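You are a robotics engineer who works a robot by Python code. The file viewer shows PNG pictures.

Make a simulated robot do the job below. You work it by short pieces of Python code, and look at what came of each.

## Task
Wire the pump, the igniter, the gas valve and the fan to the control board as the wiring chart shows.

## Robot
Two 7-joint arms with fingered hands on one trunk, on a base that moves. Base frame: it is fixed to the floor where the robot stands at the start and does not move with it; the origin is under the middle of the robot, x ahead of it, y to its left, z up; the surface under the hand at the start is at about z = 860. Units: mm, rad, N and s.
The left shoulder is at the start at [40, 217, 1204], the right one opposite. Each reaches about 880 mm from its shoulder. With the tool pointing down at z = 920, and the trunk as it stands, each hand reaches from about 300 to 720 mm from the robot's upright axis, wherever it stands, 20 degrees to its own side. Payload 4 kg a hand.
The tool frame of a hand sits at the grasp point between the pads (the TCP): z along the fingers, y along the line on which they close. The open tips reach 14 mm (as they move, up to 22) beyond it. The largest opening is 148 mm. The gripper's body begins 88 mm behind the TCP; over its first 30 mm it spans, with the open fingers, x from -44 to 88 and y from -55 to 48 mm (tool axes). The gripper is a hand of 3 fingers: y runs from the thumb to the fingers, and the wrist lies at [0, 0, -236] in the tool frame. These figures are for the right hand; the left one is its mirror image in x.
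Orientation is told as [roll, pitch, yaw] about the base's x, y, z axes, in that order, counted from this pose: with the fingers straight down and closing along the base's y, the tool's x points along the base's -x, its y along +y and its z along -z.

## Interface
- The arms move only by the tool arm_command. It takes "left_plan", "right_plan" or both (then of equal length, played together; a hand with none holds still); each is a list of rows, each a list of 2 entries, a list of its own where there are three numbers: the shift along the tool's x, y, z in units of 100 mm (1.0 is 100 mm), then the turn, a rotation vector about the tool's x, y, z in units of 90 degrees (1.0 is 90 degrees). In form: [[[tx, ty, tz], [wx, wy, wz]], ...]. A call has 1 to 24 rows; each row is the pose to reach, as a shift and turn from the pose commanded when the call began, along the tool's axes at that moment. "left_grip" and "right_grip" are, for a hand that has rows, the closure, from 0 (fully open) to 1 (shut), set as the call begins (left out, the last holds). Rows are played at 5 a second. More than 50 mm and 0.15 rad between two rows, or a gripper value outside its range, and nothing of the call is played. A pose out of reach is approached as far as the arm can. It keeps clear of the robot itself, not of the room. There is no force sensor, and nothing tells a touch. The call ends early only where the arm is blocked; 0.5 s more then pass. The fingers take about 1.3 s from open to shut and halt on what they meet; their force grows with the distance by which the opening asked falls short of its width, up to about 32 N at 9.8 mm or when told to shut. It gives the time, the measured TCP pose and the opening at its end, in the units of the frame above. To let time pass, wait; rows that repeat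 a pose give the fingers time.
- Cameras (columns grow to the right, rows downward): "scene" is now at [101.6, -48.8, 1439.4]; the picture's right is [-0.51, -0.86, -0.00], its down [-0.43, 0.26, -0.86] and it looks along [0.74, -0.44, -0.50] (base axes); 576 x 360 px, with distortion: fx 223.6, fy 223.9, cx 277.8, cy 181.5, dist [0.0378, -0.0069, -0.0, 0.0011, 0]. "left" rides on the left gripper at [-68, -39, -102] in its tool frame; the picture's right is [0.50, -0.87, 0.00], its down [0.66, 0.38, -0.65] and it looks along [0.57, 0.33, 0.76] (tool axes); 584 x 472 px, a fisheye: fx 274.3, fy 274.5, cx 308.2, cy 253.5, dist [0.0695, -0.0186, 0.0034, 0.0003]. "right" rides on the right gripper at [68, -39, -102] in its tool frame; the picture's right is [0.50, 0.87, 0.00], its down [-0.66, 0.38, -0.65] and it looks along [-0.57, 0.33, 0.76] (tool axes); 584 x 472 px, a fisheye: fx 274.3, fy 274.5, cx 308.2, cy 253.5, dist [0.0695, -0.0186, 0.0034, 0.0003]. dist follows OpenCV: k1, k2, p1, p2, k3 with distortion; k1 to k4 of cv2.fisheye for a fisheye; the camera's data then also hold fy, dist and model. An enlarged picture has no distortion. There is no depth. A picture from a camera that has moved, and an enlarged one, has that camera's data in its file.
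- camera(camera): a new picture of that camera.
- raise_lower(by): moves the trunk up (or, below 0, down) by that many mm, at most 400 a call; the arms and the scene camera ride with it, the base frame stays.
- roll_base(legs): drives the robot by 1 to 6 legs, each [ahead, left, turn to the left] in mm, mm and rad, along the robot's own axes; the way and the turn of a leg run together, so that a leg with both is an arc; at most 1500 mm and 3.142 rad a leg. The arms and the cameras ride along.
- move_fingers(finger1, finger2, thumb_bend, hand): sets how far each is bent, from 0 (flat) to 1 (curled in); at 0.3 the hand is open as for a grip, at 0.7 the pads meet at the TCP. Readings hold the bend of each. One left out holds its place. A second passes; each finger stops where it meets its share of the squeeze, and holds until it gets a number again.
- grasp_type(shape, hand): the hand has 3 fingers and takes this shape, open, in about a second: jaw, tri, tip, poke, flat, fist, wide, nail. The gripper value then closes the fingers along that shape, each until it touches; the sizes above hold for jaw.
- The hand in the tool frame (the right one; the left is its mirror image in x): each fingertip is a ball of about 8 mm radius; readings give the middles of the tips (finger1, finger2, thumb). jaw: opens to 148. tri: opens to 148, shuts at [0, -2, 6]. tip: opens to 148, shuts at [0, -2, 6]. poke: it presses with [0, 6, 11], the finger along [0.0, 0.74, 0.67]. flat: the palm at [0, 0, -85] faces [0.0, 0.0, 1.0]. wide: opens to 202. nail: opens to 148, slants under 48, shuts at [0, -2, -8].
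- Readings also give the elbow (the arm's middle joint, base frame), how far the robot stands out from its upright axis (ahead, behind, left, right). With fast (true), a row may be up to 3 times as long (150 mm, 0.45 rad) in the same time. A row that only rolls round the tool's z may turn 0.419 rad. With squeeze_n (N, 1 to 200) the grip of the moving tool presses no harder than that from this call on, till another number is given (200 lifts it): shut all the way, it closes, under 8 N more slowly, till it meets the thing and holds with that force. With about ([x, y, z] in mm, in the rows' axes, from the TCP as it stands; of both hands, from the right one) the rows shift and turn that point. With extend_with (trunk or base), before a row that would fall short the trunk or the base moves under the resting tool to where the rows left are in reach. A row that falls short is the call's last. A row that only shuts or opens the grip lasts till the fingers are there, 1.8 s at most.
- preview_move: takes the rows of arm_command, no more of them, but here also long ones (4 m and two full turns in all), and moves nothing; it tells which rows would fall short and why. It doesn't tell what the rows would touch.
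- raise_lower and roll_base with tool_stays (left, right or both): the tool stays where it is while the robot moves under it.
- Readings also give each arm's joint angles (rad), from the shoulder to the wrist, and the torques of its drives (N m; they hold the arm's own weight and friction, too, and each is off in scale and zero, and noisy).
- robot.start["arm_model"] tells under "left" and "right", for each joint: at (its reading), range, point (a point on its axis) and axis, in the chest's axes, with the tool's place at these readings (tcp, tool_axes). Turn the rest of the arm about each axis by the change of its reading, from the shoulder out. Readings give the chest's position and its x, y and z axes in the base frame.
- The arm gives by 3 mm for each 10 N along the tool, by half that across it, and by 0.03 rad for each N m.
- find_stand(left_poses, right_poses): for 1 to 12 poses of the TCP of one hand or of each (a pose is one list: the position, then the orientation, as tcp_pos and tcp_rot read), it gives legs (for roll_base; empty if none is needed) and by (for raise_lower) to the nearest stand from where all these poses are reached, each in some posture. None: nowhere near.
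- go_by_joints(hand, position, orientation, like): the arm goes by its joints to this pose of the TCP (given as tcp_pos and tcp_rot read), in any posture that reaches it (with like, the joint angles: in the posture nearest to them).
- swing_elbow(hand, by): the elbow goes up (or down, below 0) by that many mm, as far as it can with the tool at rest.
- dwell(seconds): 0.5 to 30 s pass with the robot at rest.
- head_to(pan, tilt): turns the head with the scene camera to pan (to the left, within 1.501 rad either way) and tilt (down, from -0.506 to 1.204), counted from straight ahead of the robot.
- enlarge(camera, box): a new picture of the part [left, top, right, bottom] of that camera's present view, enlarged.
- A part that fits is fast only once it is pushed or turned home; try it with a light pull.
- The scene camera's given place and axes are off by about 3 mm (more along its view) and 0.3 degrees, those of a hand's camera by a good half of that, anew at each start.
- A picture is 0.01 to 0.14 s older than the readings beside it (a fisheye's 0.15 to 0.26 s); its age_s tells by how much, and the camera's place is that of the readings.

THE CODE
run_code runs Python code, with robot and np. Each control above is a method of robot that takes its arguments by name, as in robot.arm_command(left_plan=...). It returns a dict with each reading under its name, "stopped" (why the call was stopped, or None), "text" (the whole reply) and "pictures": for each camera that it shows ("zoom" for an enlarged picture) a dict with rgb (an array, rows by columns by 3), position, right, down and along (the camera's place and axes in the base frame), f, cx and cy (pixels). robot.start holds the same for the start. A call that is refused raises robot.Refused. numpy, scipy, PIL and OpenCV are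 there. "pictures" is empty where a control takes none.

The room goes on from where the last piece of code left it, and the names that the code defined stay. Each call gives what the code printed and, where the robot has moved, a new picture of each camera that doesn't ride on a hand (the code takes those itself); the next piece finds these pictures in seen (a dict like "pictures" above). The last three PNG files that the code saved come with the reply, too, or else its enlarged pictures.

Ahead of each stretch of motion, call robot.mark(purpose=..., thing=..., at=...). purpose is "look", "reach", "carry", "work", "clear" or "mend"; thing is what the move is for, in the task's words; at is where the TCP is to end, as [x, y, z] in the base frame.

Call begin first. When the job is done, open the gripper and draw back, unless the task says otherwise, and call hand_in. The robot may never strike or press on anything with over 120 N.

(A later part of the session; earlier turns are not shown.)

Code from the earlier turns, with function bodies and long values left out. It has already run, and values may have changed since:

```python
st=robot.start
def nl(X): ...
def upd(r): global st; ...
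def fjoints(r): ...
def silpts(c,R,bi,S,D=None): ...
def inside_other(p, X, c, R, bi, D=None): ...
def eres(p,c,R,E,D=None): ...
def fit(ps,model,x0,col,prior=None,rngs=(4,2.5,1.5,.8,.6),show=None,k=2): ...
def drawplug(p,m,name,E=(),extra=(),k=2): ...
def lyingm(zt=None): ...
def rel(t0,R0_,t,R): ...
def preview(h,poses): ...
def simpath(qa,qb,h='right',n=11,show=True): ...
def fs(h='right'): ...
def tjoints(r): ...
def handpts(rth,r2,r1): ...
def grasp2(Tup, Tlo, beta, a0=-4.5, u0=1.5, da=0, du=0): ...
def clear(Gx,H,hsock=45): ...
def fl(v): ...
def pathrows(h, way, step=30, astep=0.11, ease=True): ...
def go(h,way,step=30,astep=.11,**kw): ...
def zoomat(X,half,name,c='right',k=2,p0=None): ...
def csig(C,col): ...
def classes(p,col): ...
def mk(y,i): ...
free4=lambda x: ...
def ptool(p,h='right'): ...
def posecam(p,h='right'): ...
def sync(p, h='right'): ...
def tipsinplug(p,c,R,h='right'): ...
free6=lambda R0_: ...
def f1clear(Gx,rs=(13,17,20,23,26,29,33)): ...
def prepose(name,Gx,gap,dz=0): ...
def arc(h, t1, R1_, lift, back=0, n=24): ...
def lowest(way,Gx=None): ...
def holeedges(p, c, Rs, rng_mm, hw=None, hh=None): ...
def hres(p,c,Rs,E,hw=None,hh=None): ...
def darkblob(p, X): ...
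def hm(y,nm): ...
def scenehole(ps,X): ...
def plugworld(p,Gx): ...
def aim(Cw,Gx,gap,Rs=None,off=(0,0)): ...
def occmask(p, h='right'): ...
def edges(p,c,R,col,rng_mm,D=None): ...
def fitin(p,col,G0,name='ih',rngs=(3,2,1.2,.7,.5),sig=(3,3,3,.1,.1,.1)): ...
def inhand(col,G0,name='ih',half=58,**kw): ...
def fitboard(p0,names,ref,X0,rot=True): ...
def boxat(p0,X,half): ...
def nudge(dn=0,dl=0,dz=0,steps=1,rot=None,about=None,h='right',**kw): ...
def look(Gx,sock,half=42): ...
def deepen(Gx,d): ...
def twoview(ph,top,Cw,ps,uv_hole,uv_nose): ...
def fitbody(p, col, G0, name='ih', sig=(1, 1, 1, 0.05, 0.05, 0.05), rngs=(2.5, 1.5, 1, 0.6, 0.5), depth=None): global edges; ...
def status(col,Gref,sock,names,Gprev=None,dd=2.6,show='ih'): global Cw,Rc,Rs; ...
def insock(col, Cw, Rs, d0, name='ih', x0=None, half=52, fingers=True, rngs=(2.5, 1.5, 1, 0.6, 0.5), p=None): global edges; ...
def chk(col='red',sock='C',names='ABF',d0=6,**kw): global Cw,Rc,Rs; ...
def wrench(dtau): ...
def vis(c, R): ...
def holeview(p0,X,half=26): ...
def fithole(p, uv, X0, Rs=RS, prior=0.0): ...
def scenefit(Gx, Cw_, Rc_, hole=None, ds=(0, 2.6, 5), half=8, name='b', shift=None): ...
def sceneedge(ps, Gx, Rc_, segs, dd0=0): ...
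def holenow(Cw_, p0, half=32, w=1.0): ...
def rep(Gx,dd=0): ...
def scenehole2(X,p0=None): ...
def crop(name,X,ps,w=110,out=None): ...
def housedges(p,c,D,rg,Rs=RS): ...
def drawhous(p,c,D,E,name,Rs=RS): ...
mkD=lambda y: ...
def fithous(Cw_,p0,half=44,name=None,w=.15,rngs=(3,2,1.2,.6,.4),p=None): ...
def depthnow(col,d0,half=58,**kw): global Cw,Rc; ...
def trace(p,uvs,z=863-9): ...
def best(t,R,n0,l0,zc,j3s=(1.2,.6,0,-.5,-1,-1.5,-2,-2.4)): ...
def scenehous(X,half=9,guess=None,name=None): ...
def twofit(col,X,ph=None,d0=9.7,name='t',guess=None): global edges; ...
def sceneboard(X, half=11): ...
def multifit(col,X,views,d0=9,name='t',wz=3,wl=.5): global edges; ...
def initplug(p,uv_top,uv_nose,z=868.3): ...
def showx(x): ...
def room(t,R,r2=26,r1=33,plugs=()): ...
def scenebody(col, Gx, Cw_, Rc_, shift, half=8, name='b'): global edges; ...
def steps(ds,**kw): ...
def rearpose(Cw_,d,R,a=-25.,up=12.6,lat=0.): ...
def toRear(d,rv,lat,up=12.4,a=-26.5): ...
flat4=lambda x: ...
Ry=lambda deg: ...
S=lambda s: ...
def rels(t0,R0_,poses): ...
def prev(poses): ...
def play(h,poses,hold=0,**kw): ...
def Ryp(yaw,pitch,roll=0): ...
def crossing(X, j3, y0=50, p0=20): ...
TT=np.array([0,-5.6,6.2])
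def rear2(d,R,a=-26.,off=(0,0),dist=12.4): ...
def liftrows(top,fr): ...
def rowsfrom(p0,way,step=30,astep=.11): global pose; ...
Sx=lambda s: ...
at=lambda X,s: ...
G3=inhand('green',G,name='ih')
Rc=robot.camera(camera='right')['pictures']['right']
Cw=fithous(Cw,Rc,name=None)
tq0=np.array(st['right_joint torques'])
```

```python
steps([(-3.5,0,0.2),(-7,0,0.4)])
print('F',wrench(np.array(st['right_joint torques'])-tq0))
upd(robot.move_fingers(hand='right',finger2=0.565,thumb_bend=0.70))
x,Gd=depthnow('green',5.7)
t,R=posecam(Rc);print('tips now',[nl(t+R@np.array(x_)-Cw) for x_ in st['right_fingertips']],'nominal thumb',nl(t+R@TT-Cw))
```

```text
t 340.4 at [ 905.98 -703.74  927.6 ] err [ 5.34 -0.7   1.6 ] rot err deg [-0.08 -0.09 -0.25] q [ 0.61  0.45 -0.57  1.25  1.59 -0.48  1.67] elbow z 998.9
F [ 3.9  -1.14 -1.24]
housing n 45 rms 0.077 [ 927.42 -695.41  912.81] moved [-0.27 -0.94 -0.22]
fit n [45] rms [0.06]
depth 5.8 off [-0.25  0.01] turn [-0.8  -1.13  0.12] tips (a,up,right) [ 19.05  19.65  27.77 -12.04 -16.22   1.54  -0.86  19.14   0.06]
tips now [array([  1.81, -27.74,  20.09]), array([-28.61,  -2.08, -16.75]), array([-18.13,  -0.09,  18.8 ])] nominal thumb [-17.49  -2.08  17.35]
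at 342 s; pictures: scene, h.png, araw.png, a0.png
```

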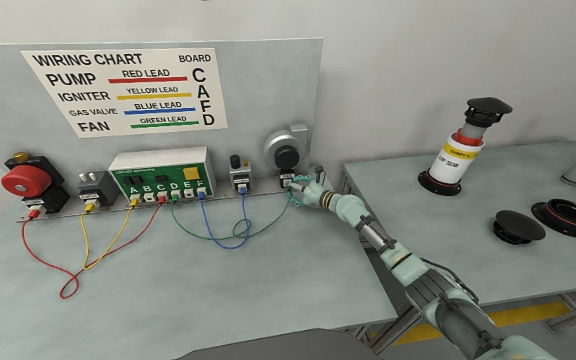

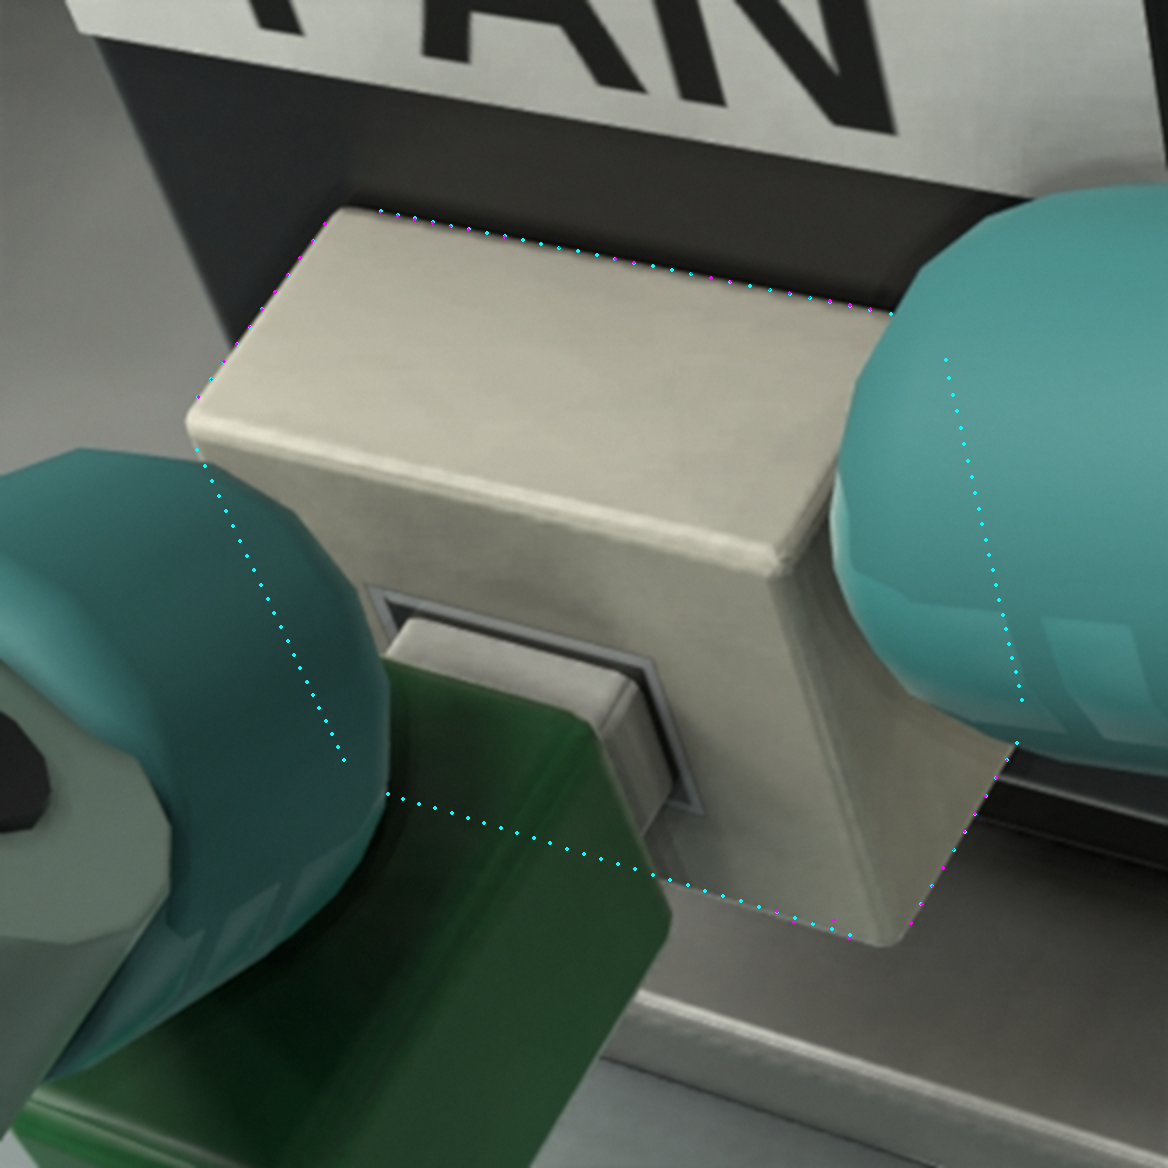

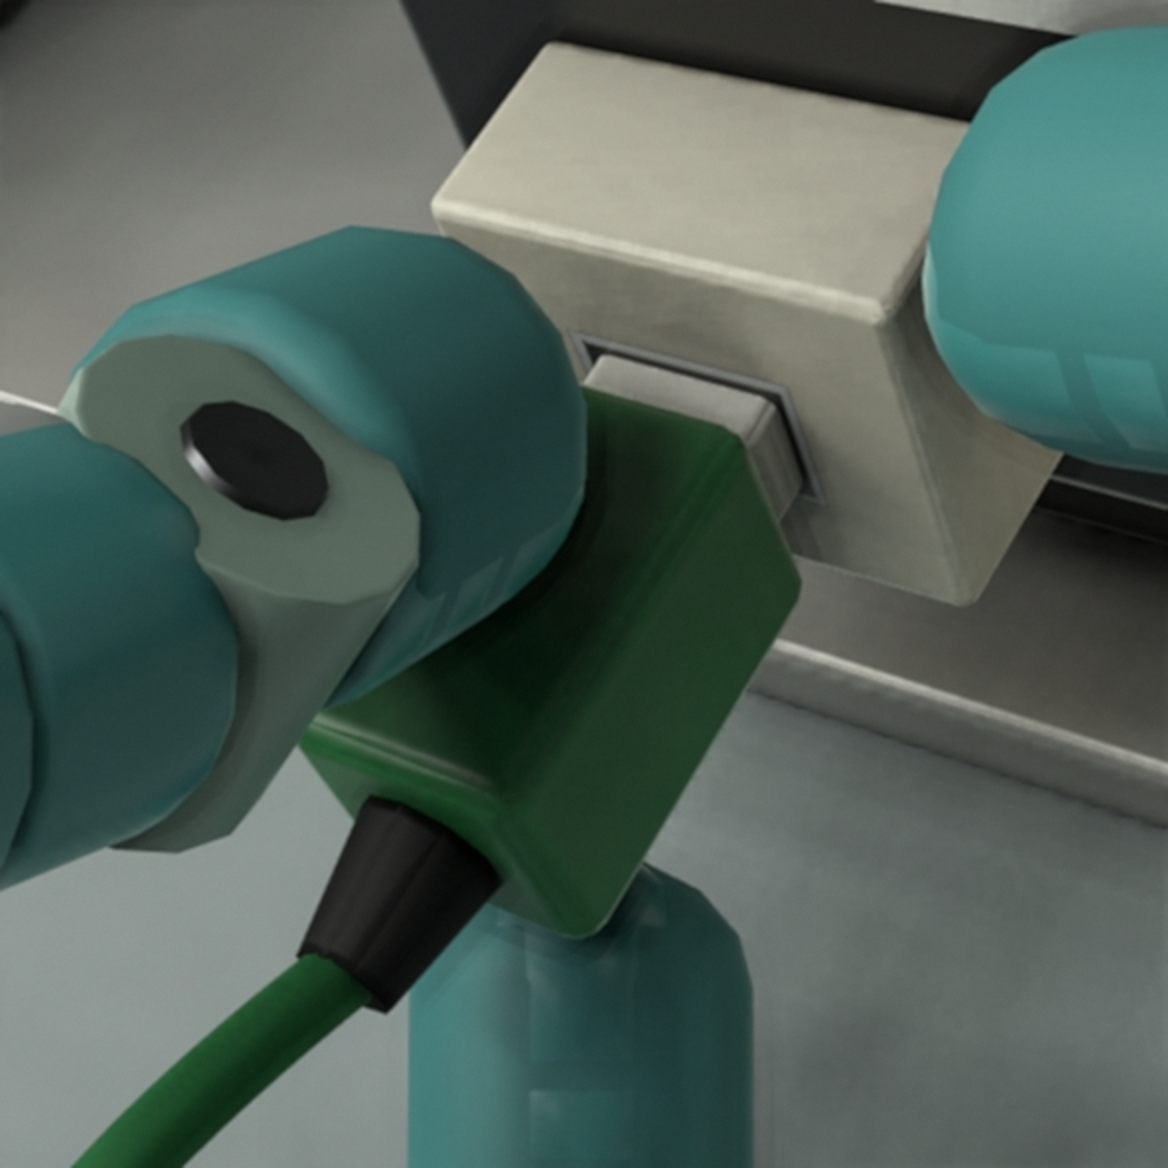

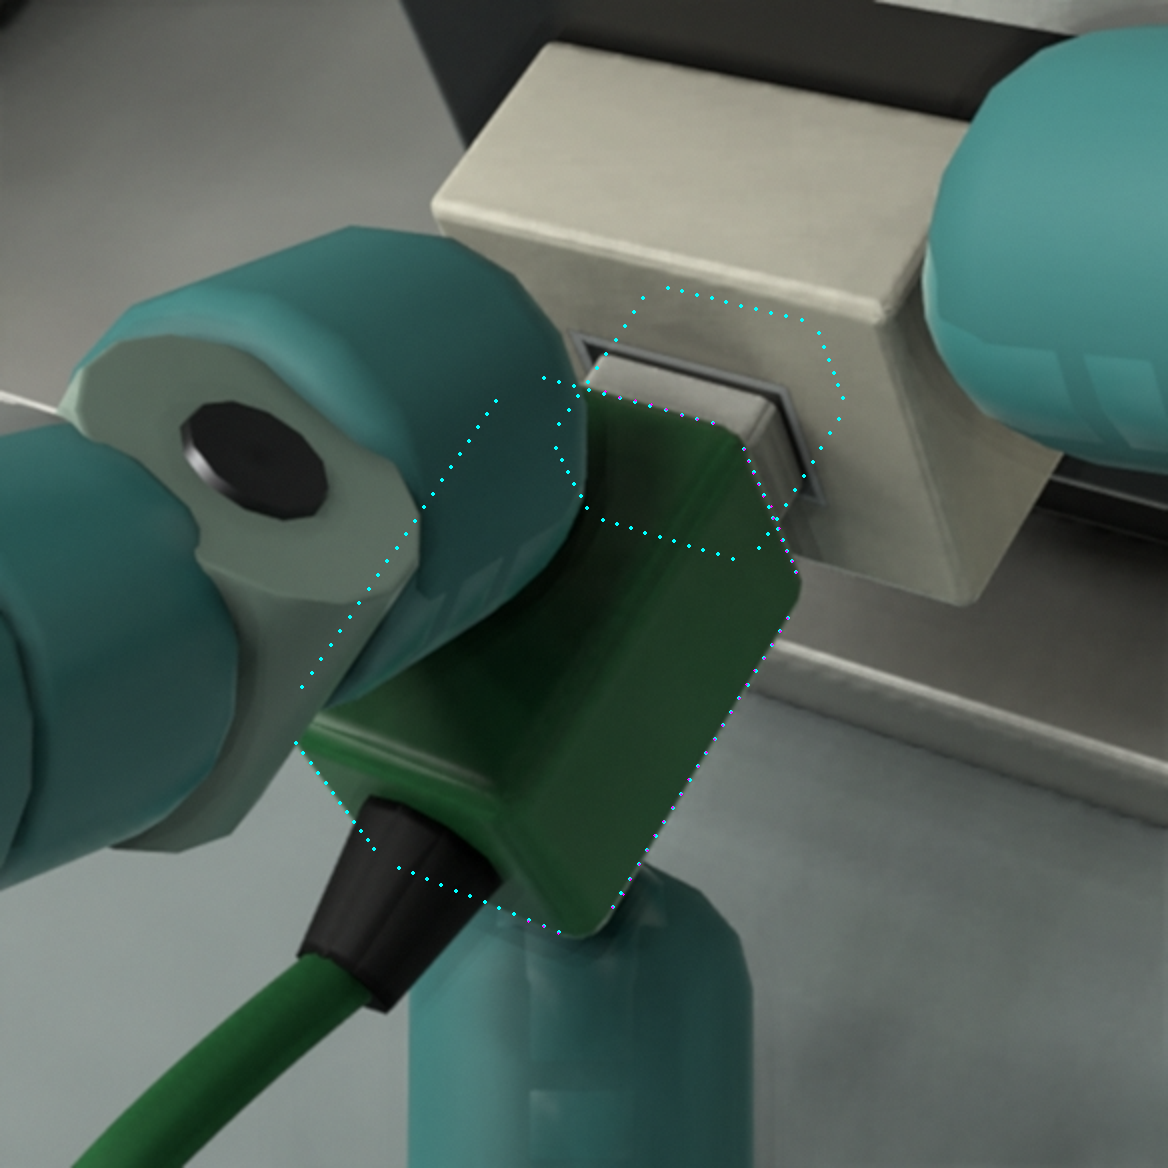

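```python
steps([(-8,0.5,0),(-17,1.5,-0.5),(-21,2.4,-3.2),(-21.5,2.7,-5.3)])
x,Gd=depthnow('green',5.8,half=66)
t,R=posecam(Rc);print('tips now',[nl(t+R@np.array(x_)-Cw) for x_ in st['right_fingertips']],'nominal thumb',nl(t+R@TT-Cw),'f2 closed',nl(t+R@np.array([-15,8.8,6.5])-Cw))
```

```text
t 342.9 at [ 883.25 -702.46  921.9 ] err [-1.28 -0.37  0.8 ] rot err deg [0. 0. 0.] q [ 0.55  0.48 -0.58  1.35  1.49 -0.44  1.77] elbow z 990.7
housing n 55 rms 0.034 [ 928.22 -696.06  910.84] moved [ 0.81 -0.65 -1.96]
fit n [52] rms [0.08]
depth 5.4 off [-0.43  0.28] turn [-0.45 -0.52  0.79] tips (a,up,right) [ -2.89  15.72  25.24 -33.26 -20.68  -1.11 -22.44  14.79  -2.71]
tips now [array([-20.01, -25.82,  16.02]), array([-50.4 ,  -0.19, -20.87]), array([-39.93,   1.85,  14.68])] nominal thumb [-39.29  -0.15  13.23] f2 closed [-43.8   -1.87  -6.99]
at 343 s; pictures: scene, h.png, araw.png, a0.png
```

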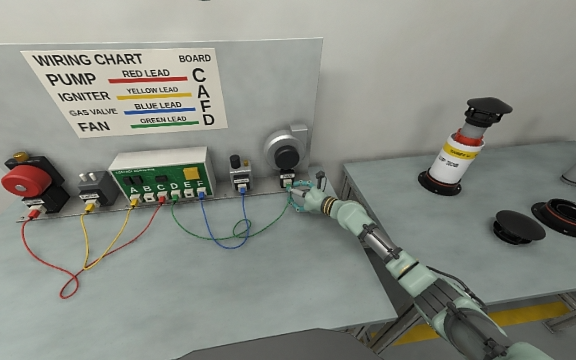

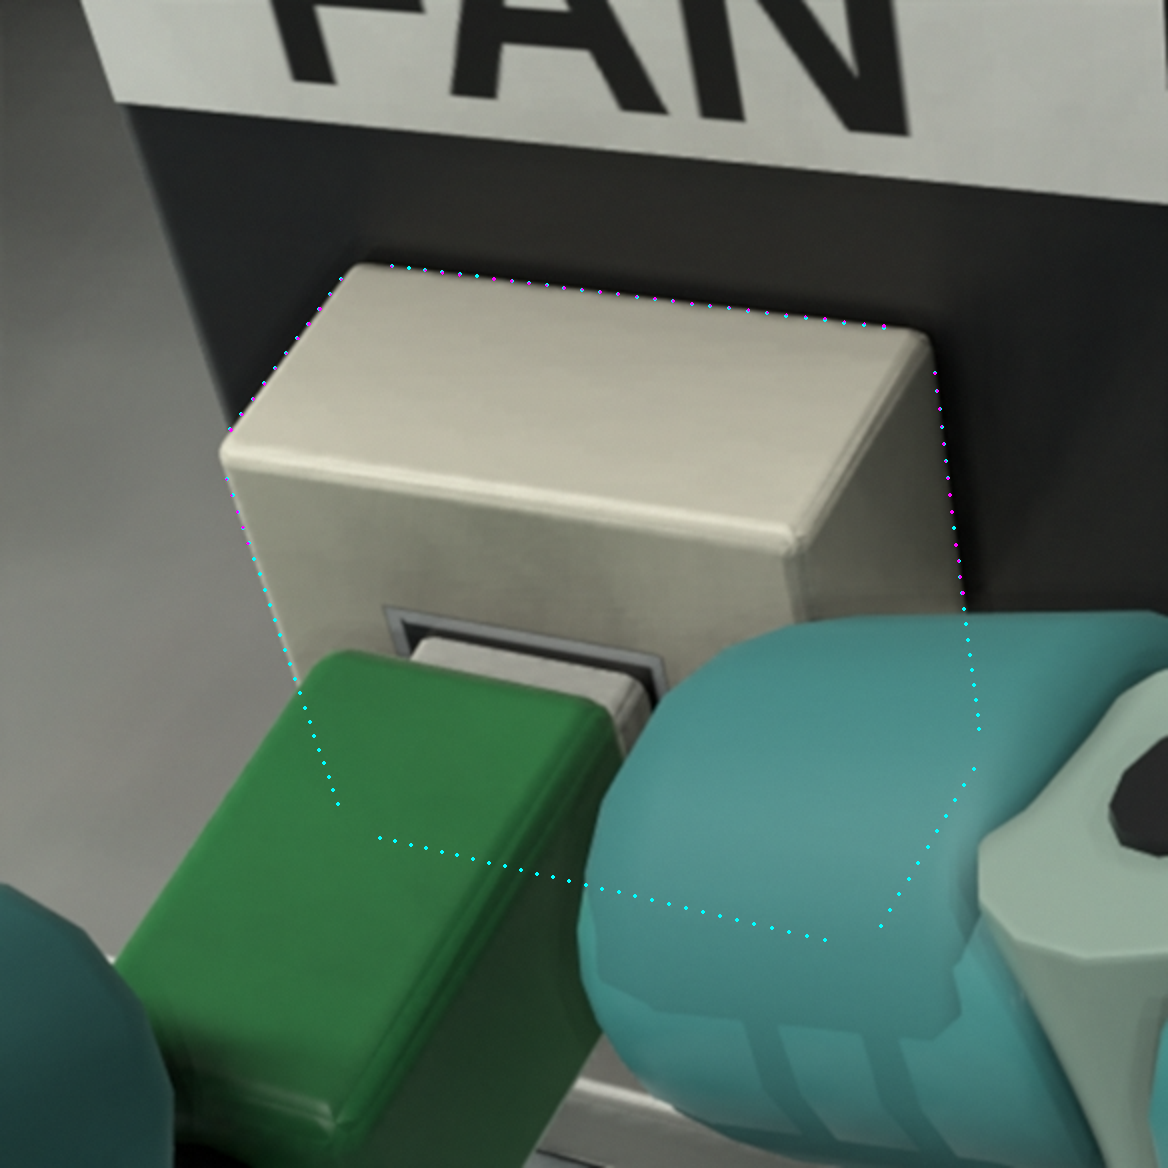

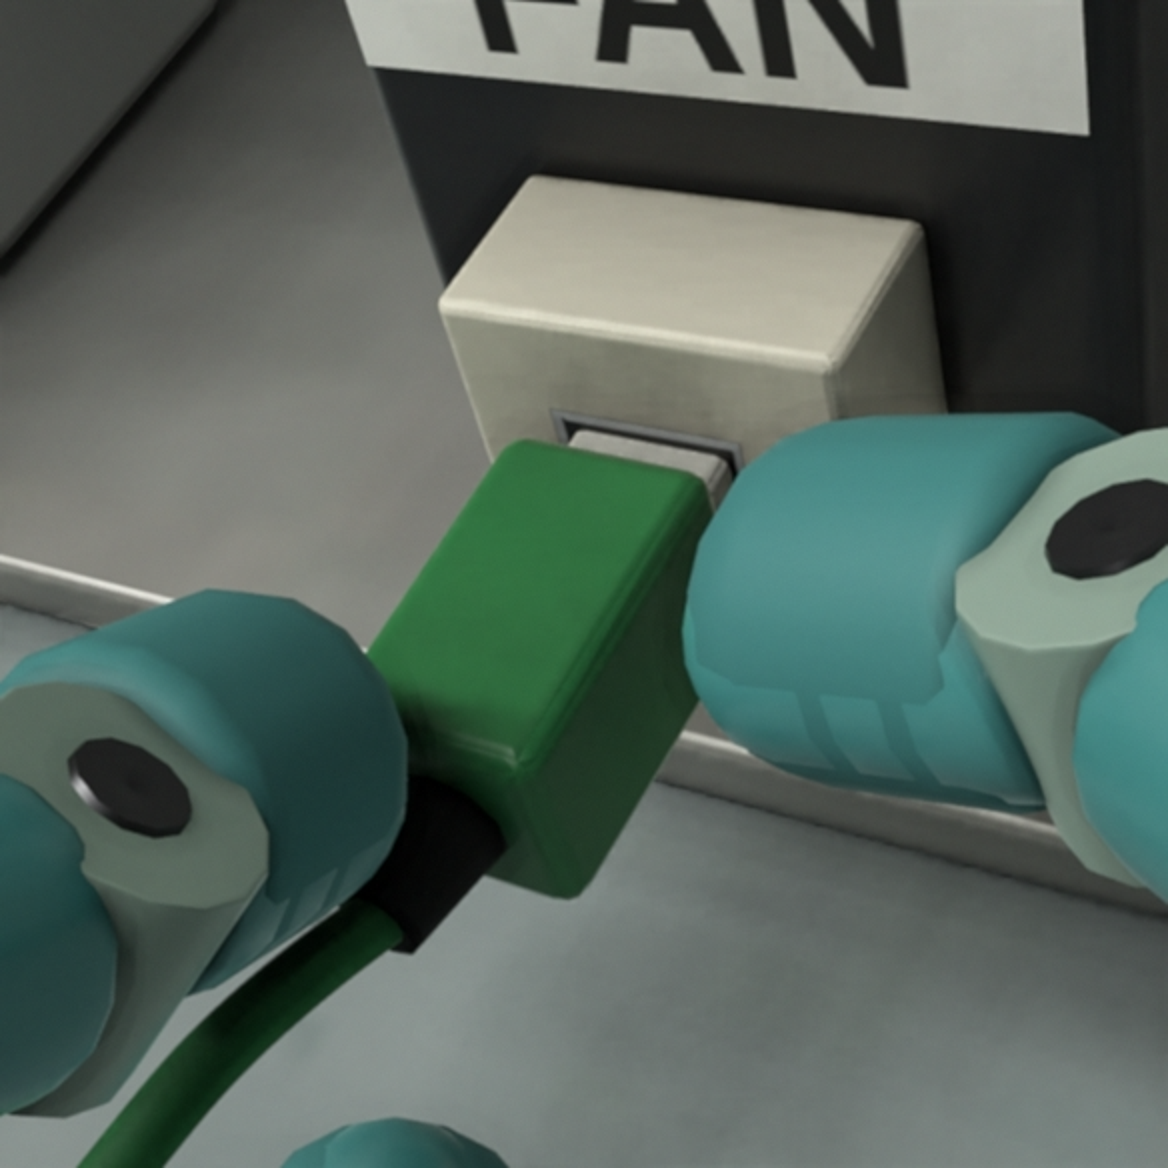

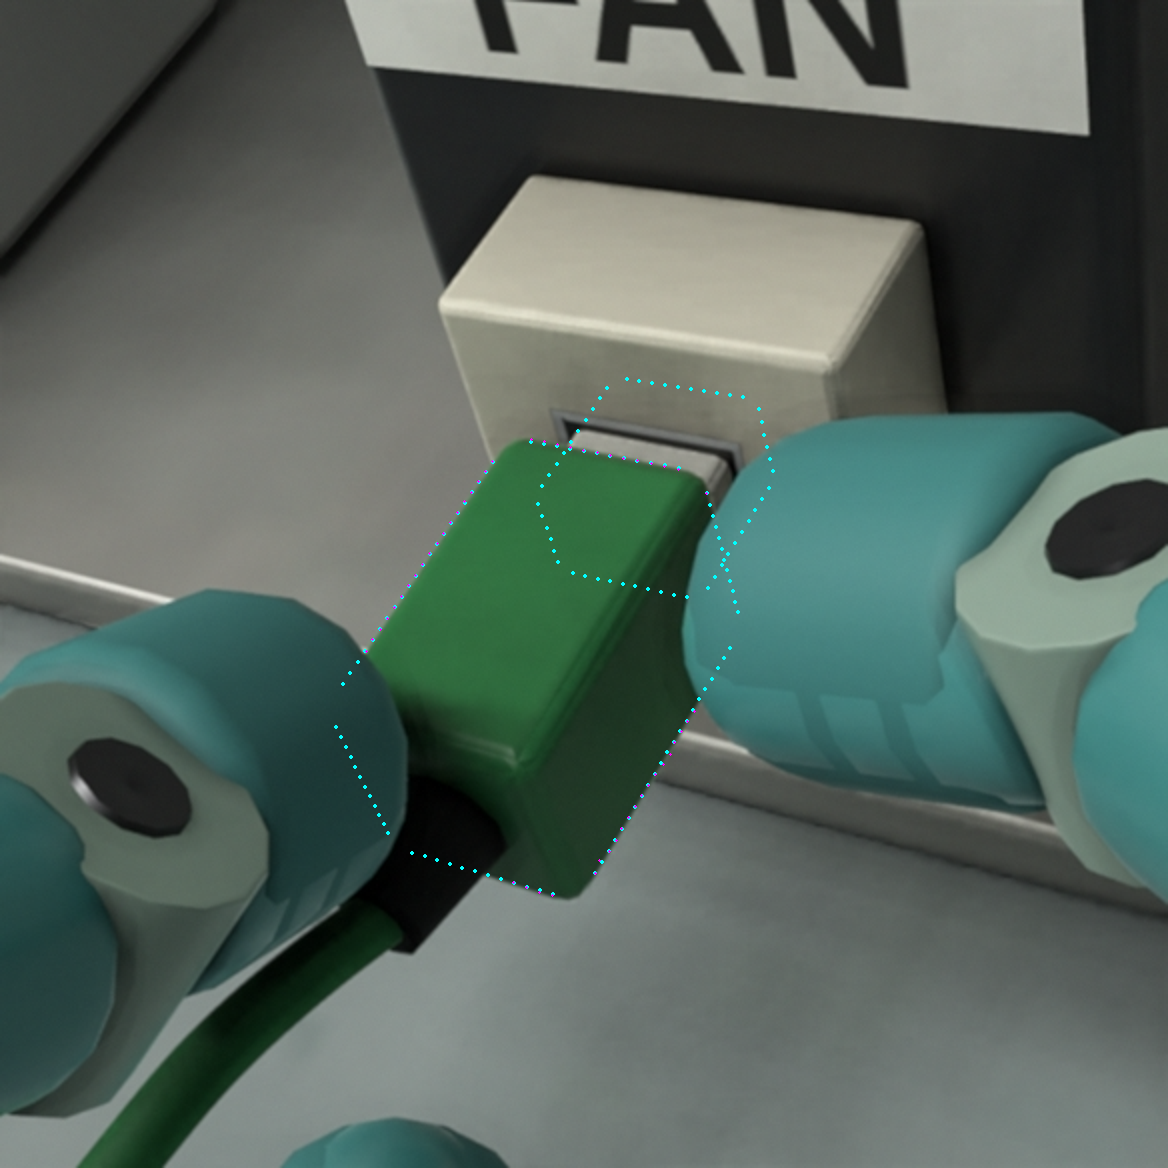

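```python
upd(robot.move_fingers(hand='right',finger2=0.645,thumb_bend=0.712,finger1=0.585))
tq0=np.array(st['right_joint torques'])
steps([(2.5,0.2,-0.8),(6,0.3,-1.2),(9.5,0.3,-1.5),(13,0.3,-1.8)])
print(st['right_bend'],st['right_fingertips'],'F',wrench(np.array(st['right_joint torques'])-tq0))
x,Gd=depthnow('green',8.5,half=56)
t,R=posecam(Rc);print('nominal thumb',nl(t+R@TT-Cw))
```

```text
t 345.1 at [ 893.38 -701.42  922.  ] err [-2.71  0.59  1.8 ] rot err deg [-0.04 -0.17  0.46] q [ 0.57  0.46 -0.57  1.29  1.58 -0.46  1.67] elbow z 992.8
[0.58, 0.64, 0.71] [[25.8, 15.4, 6.1], [-17.4, 10.4, 5.2], [-0.5, -5.2, 4.8]] F [10.61 -0.68 -2.65]
housing n 46 rms 0.020 [ 929.35 -696.07  911.18] moved [ 1.13 -0.01  0.33]
fit n [55] rms [0.08]
depth 8.6 off [-0.59  0.18] turn [-3.19 -3.56 -2.08] tips (a,up,right) [  4.52  13.11  26.22 -24.25  -8.44   1.73 -17.75  13.62   1.29]
nominal thumb [-31.     1.12  11.8 ]
at 345 s; pictures: scene, h.png, araw.png, a0.png
```

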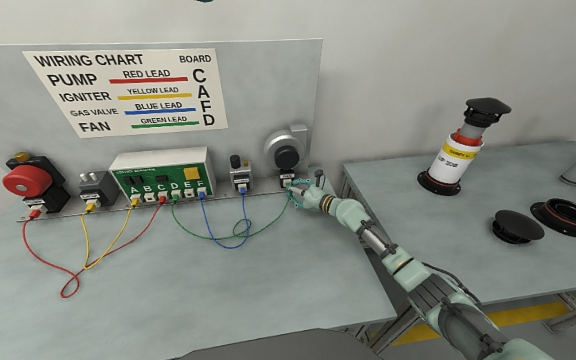

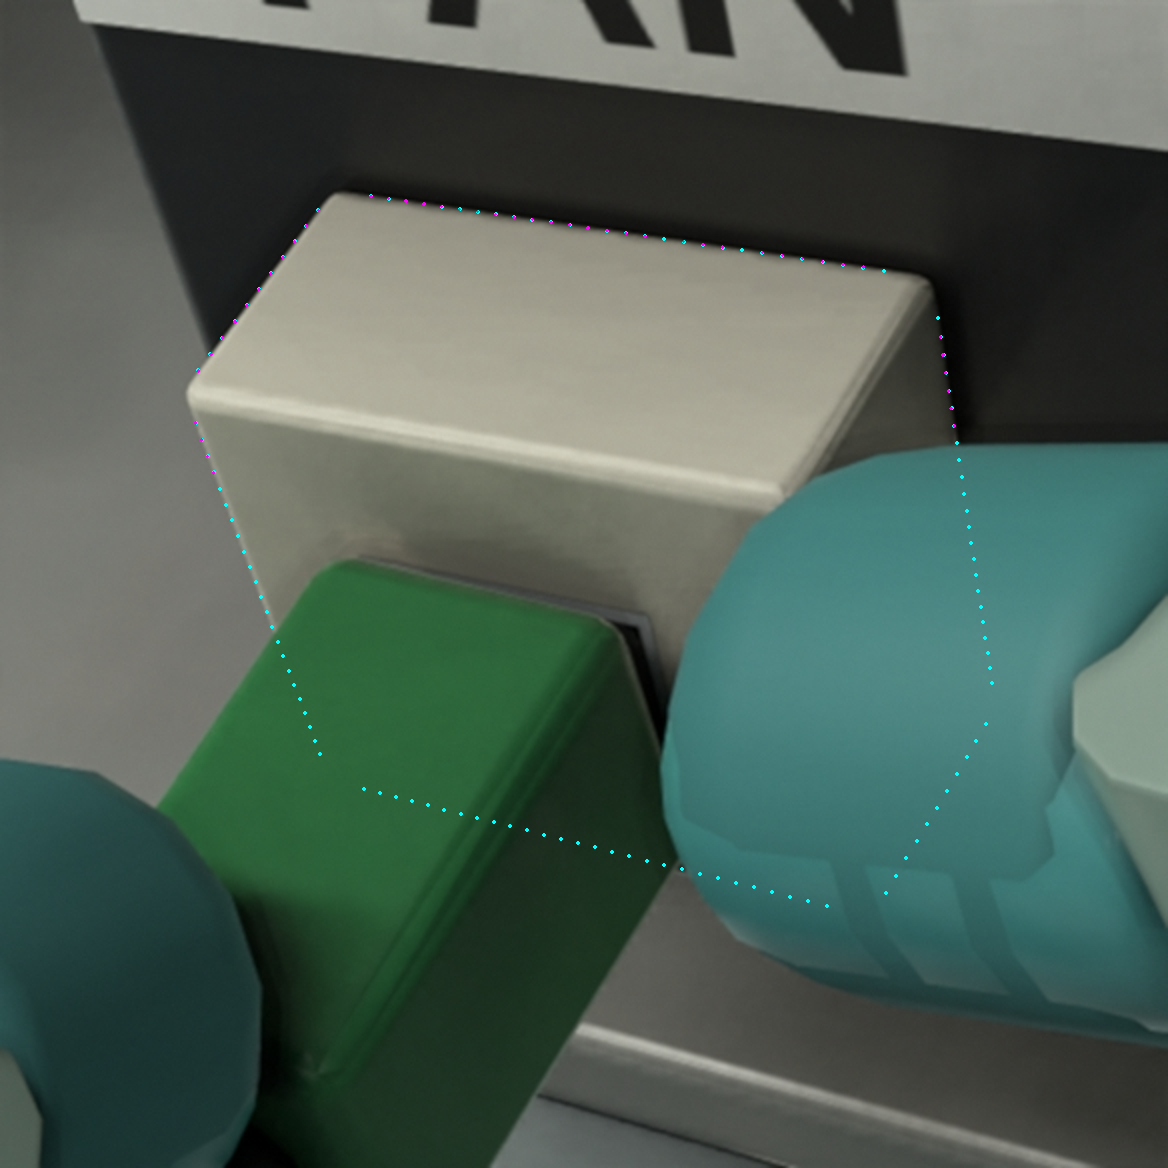

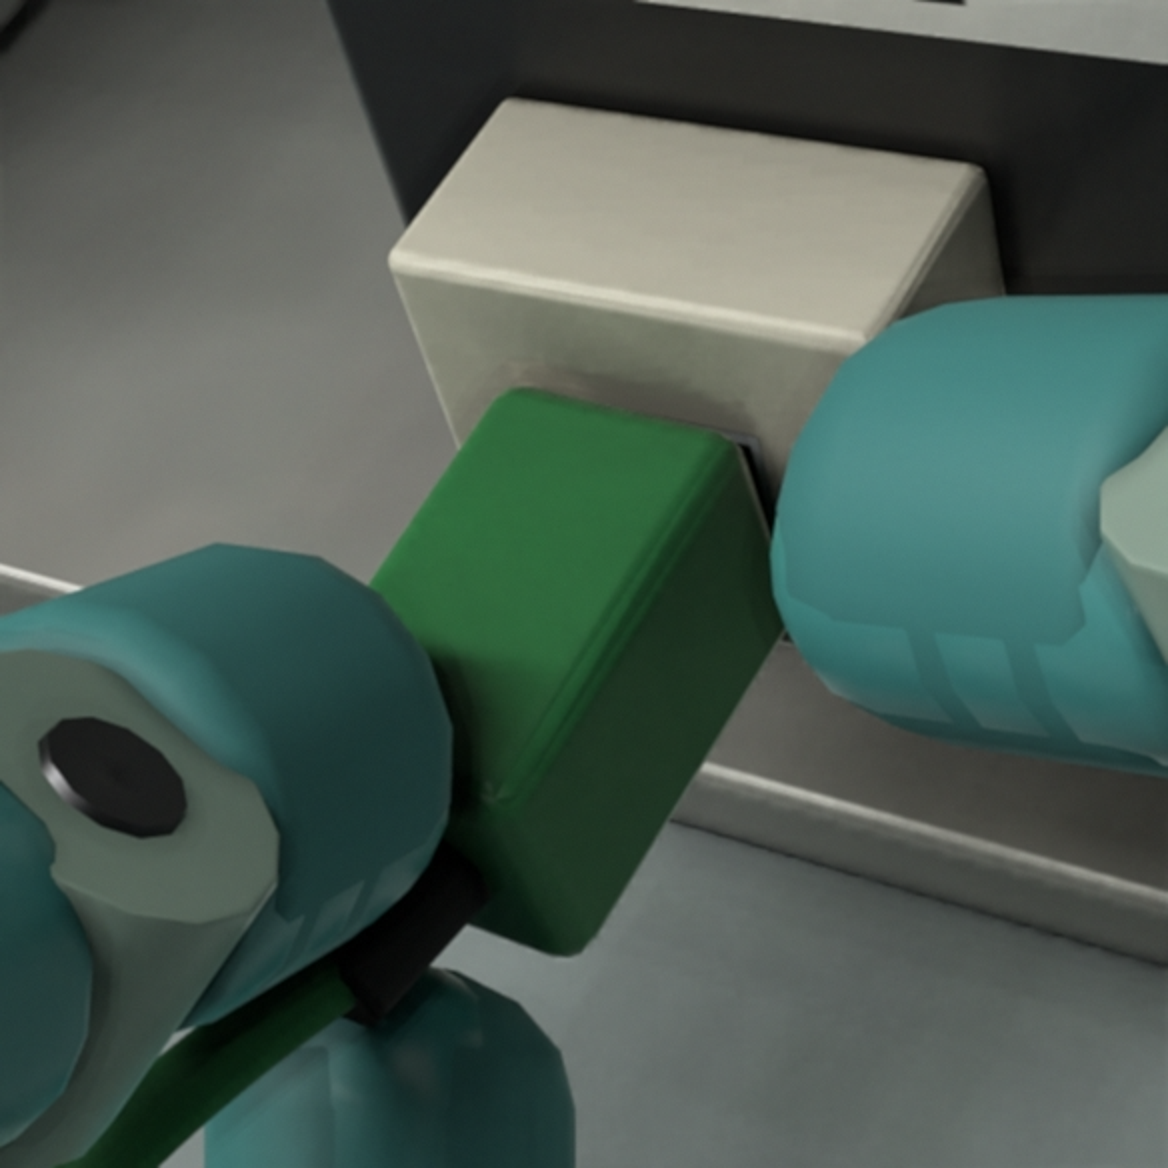

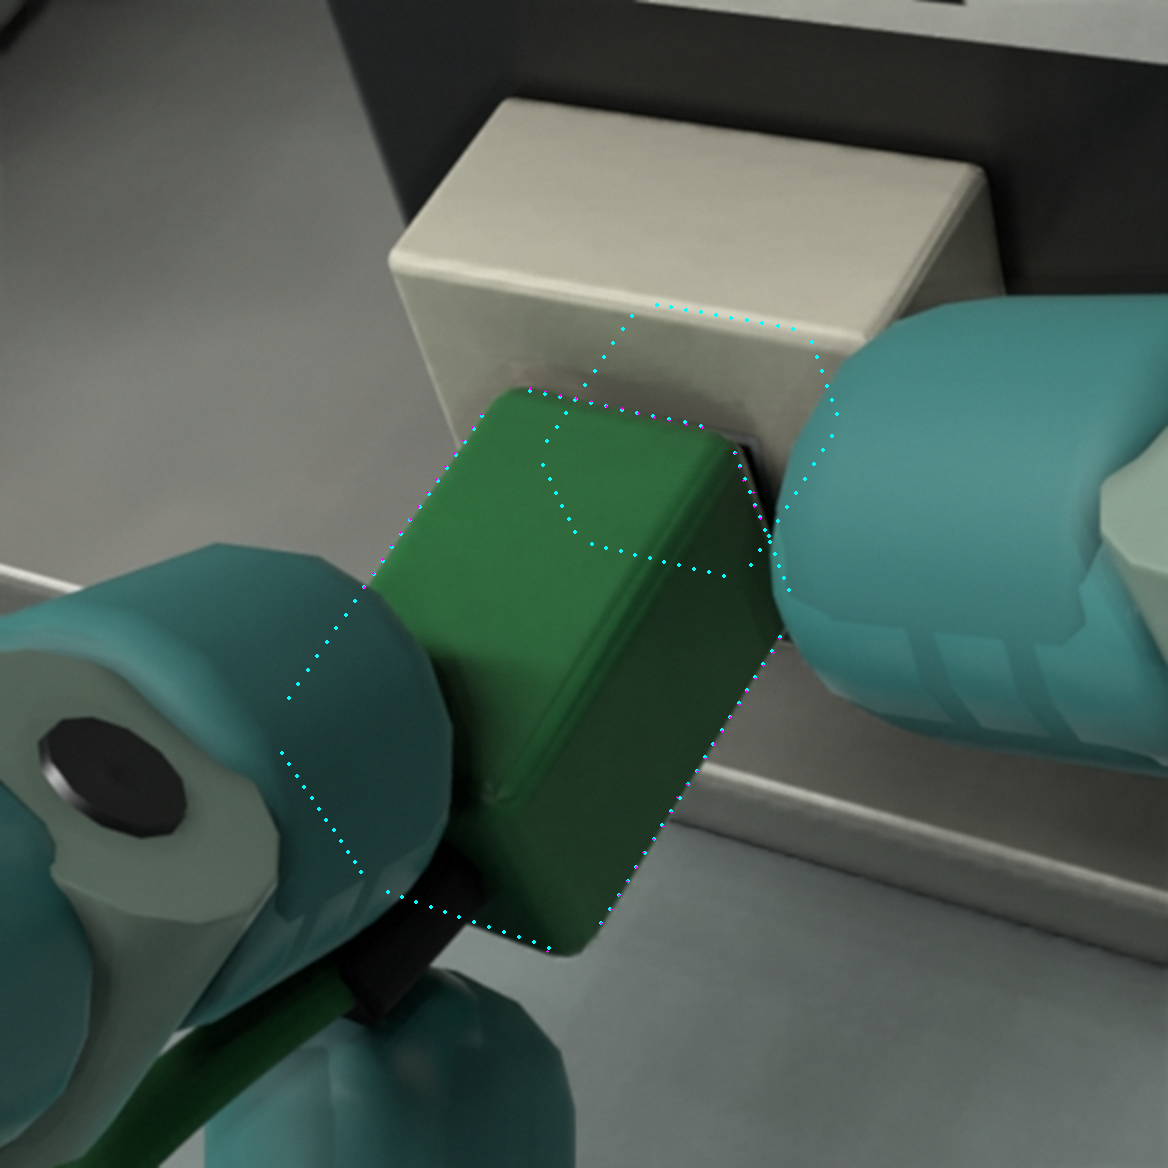

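```python
steps([(1.2,-0.8,1.3),(3,-1.0,1.7),(5,-1.0,1.7)])
print(st['right_bend'],st['right_fingertips'],'F',wrench(np.array(st['right_joint torques'])-tq0))
x,Gd=depthnow('green',9.7,half=50)
t,R=posecam(Rc);print('nominal thumb',nl(t+R@TT-Cw))
```

```text
t 346.5 at [ 897.99 -702.75  923.  ] err [-0.39 -0.34 -0.7 ] rot err deg [ 0.07 -0.01 -0.19] q [ 0.59  0.46 -0.57  1.27  1.59 -0.46  1.66] elbow z 996.9
[0.58, 0.62, 0.7] [[25.8, 15.4, 6.1], [-19.1, 11.2, 7.7], [-0.6, -6.7, 7.7]] F [10.8   1.94 -5.04]
housing n 43 rms 0.069 [ 926.49 -695.62  912.36] moved [-2.87  0.45  1.19]
fit n [53] rms [0.09]
depth 9.2 off [-0.29  0.01] turn [-2.02 -3.3   1.06] tips (a,up,right) [  8.81  14.88  27.83 -17.34  -9.66   0.44 -10.18  15.03  -0.93]
nominal thumb [-25.03  -1.17  13.57]
at 346 s; pictures: scene, h.png, araw.png, a0.png
```

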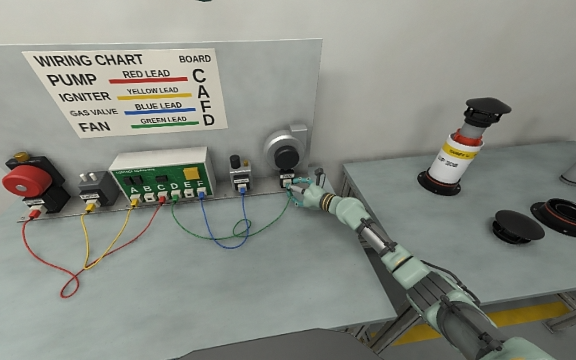

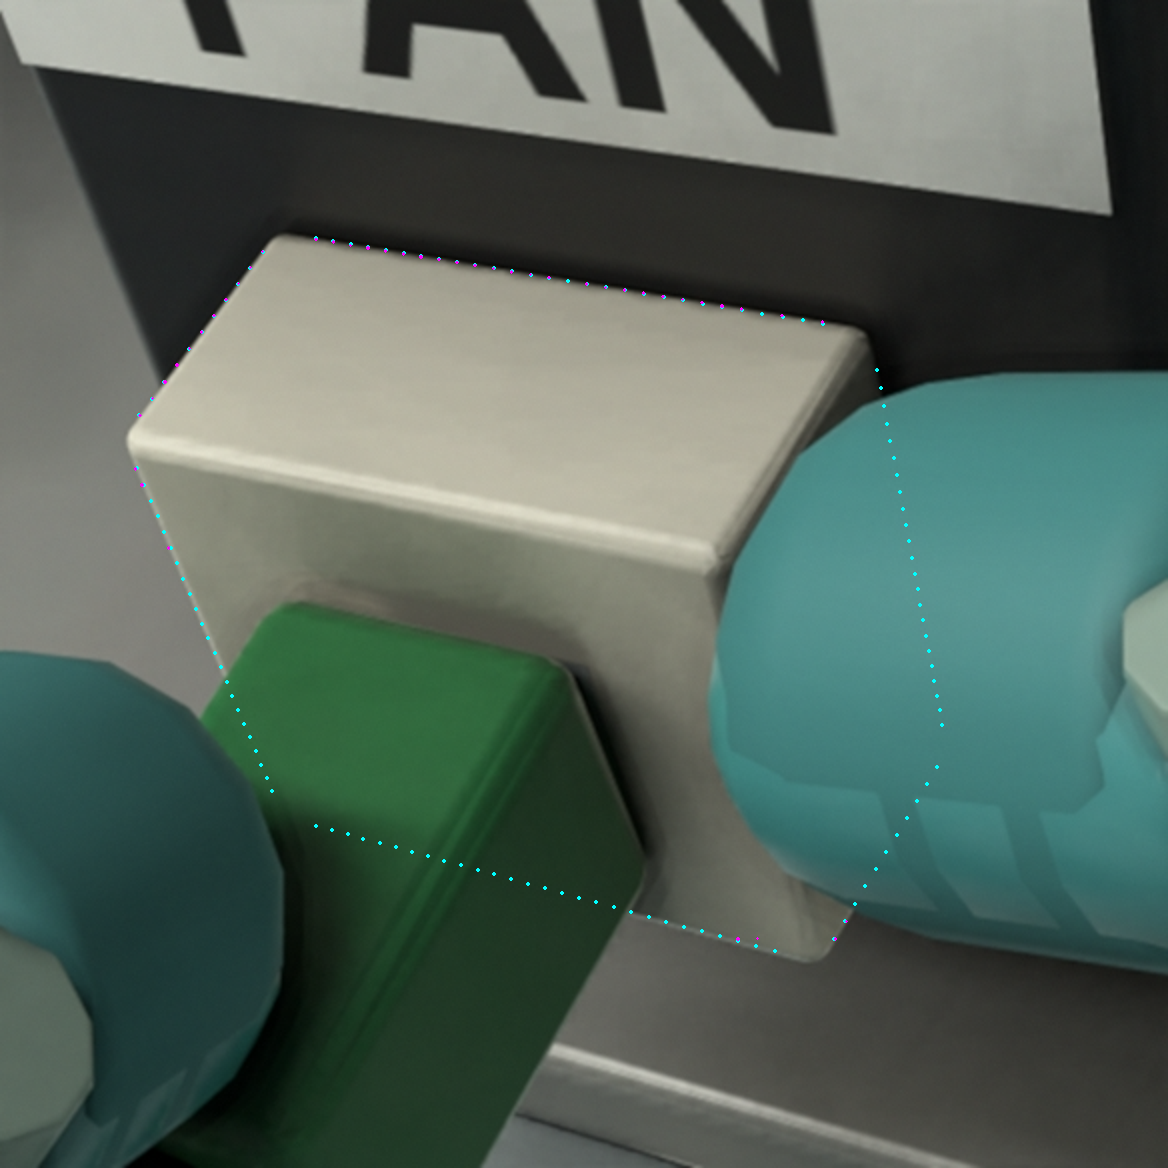

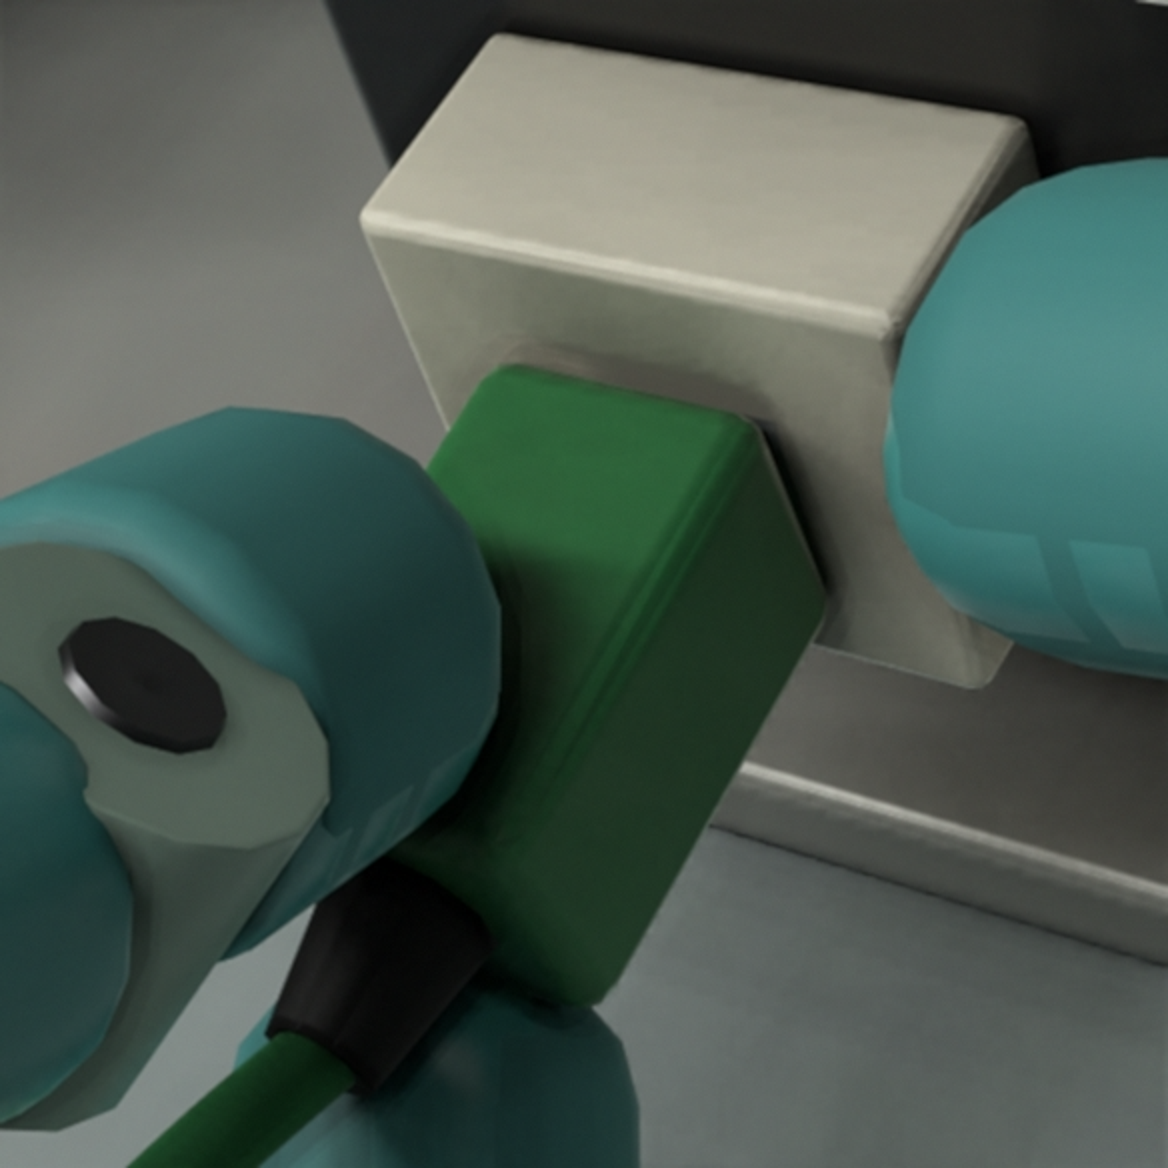

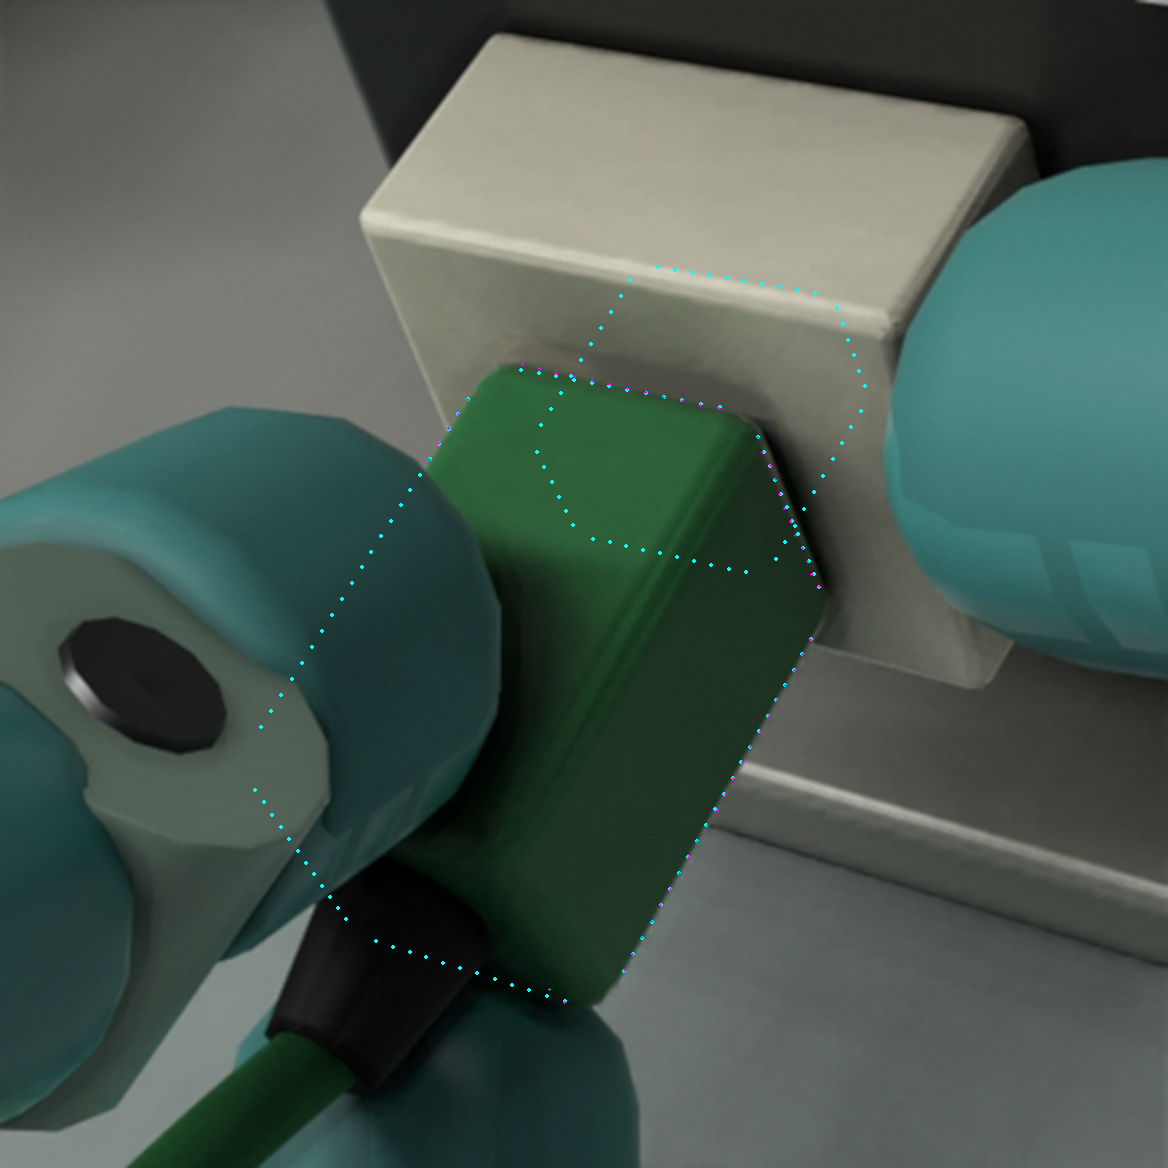

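```python
steps([(0.8,0.3,1.2),(2,0.4,2.0)])
print(st['right_bend'],st['right_fingertips'],'F',wrench(np.array(st['right_joint torques'])-tq0))
x,Gd=depthnow('green',9.7,half=50)
t,R=posecam(Rc);print('nominal thumb',nl(t+R@TT-Cw))
```

```text
t 347.6 at [ 899.81 -703.7   925.  ] err [-0.18 -1.35  0.  ] rot err deg [-0.06  0.22  0.04] q [ 0.59  0.46 -0.58  1.27  1.59 -0.47  1.67] elbow z 996.1
[0.58, 0.62, 0.7] [[25.8, 15.4, 6.1], [-19.8, 12.2, 6.0], [1.0, -2.9, 5.8]] F [11.85  0.61 -3.41]
housing n 47 rms 0.124 [ 927.33 -695.02  911.55] moved [ 0.84  0.6  -0.81]
fit n [51] rms [0.1]
depth 9.2 off [-0.25 -0.02] turn [-1.81 -4.02  0.99] tips (a,up,right) [ 10.26  16.59  27.   -18.    -8.28   1.07  -8.59  15.59   2.64]
nominal thumb [-24.07  -0.33  15.24]
at 348 s; pictures: scene, h.png, araw.png, a0.png
```

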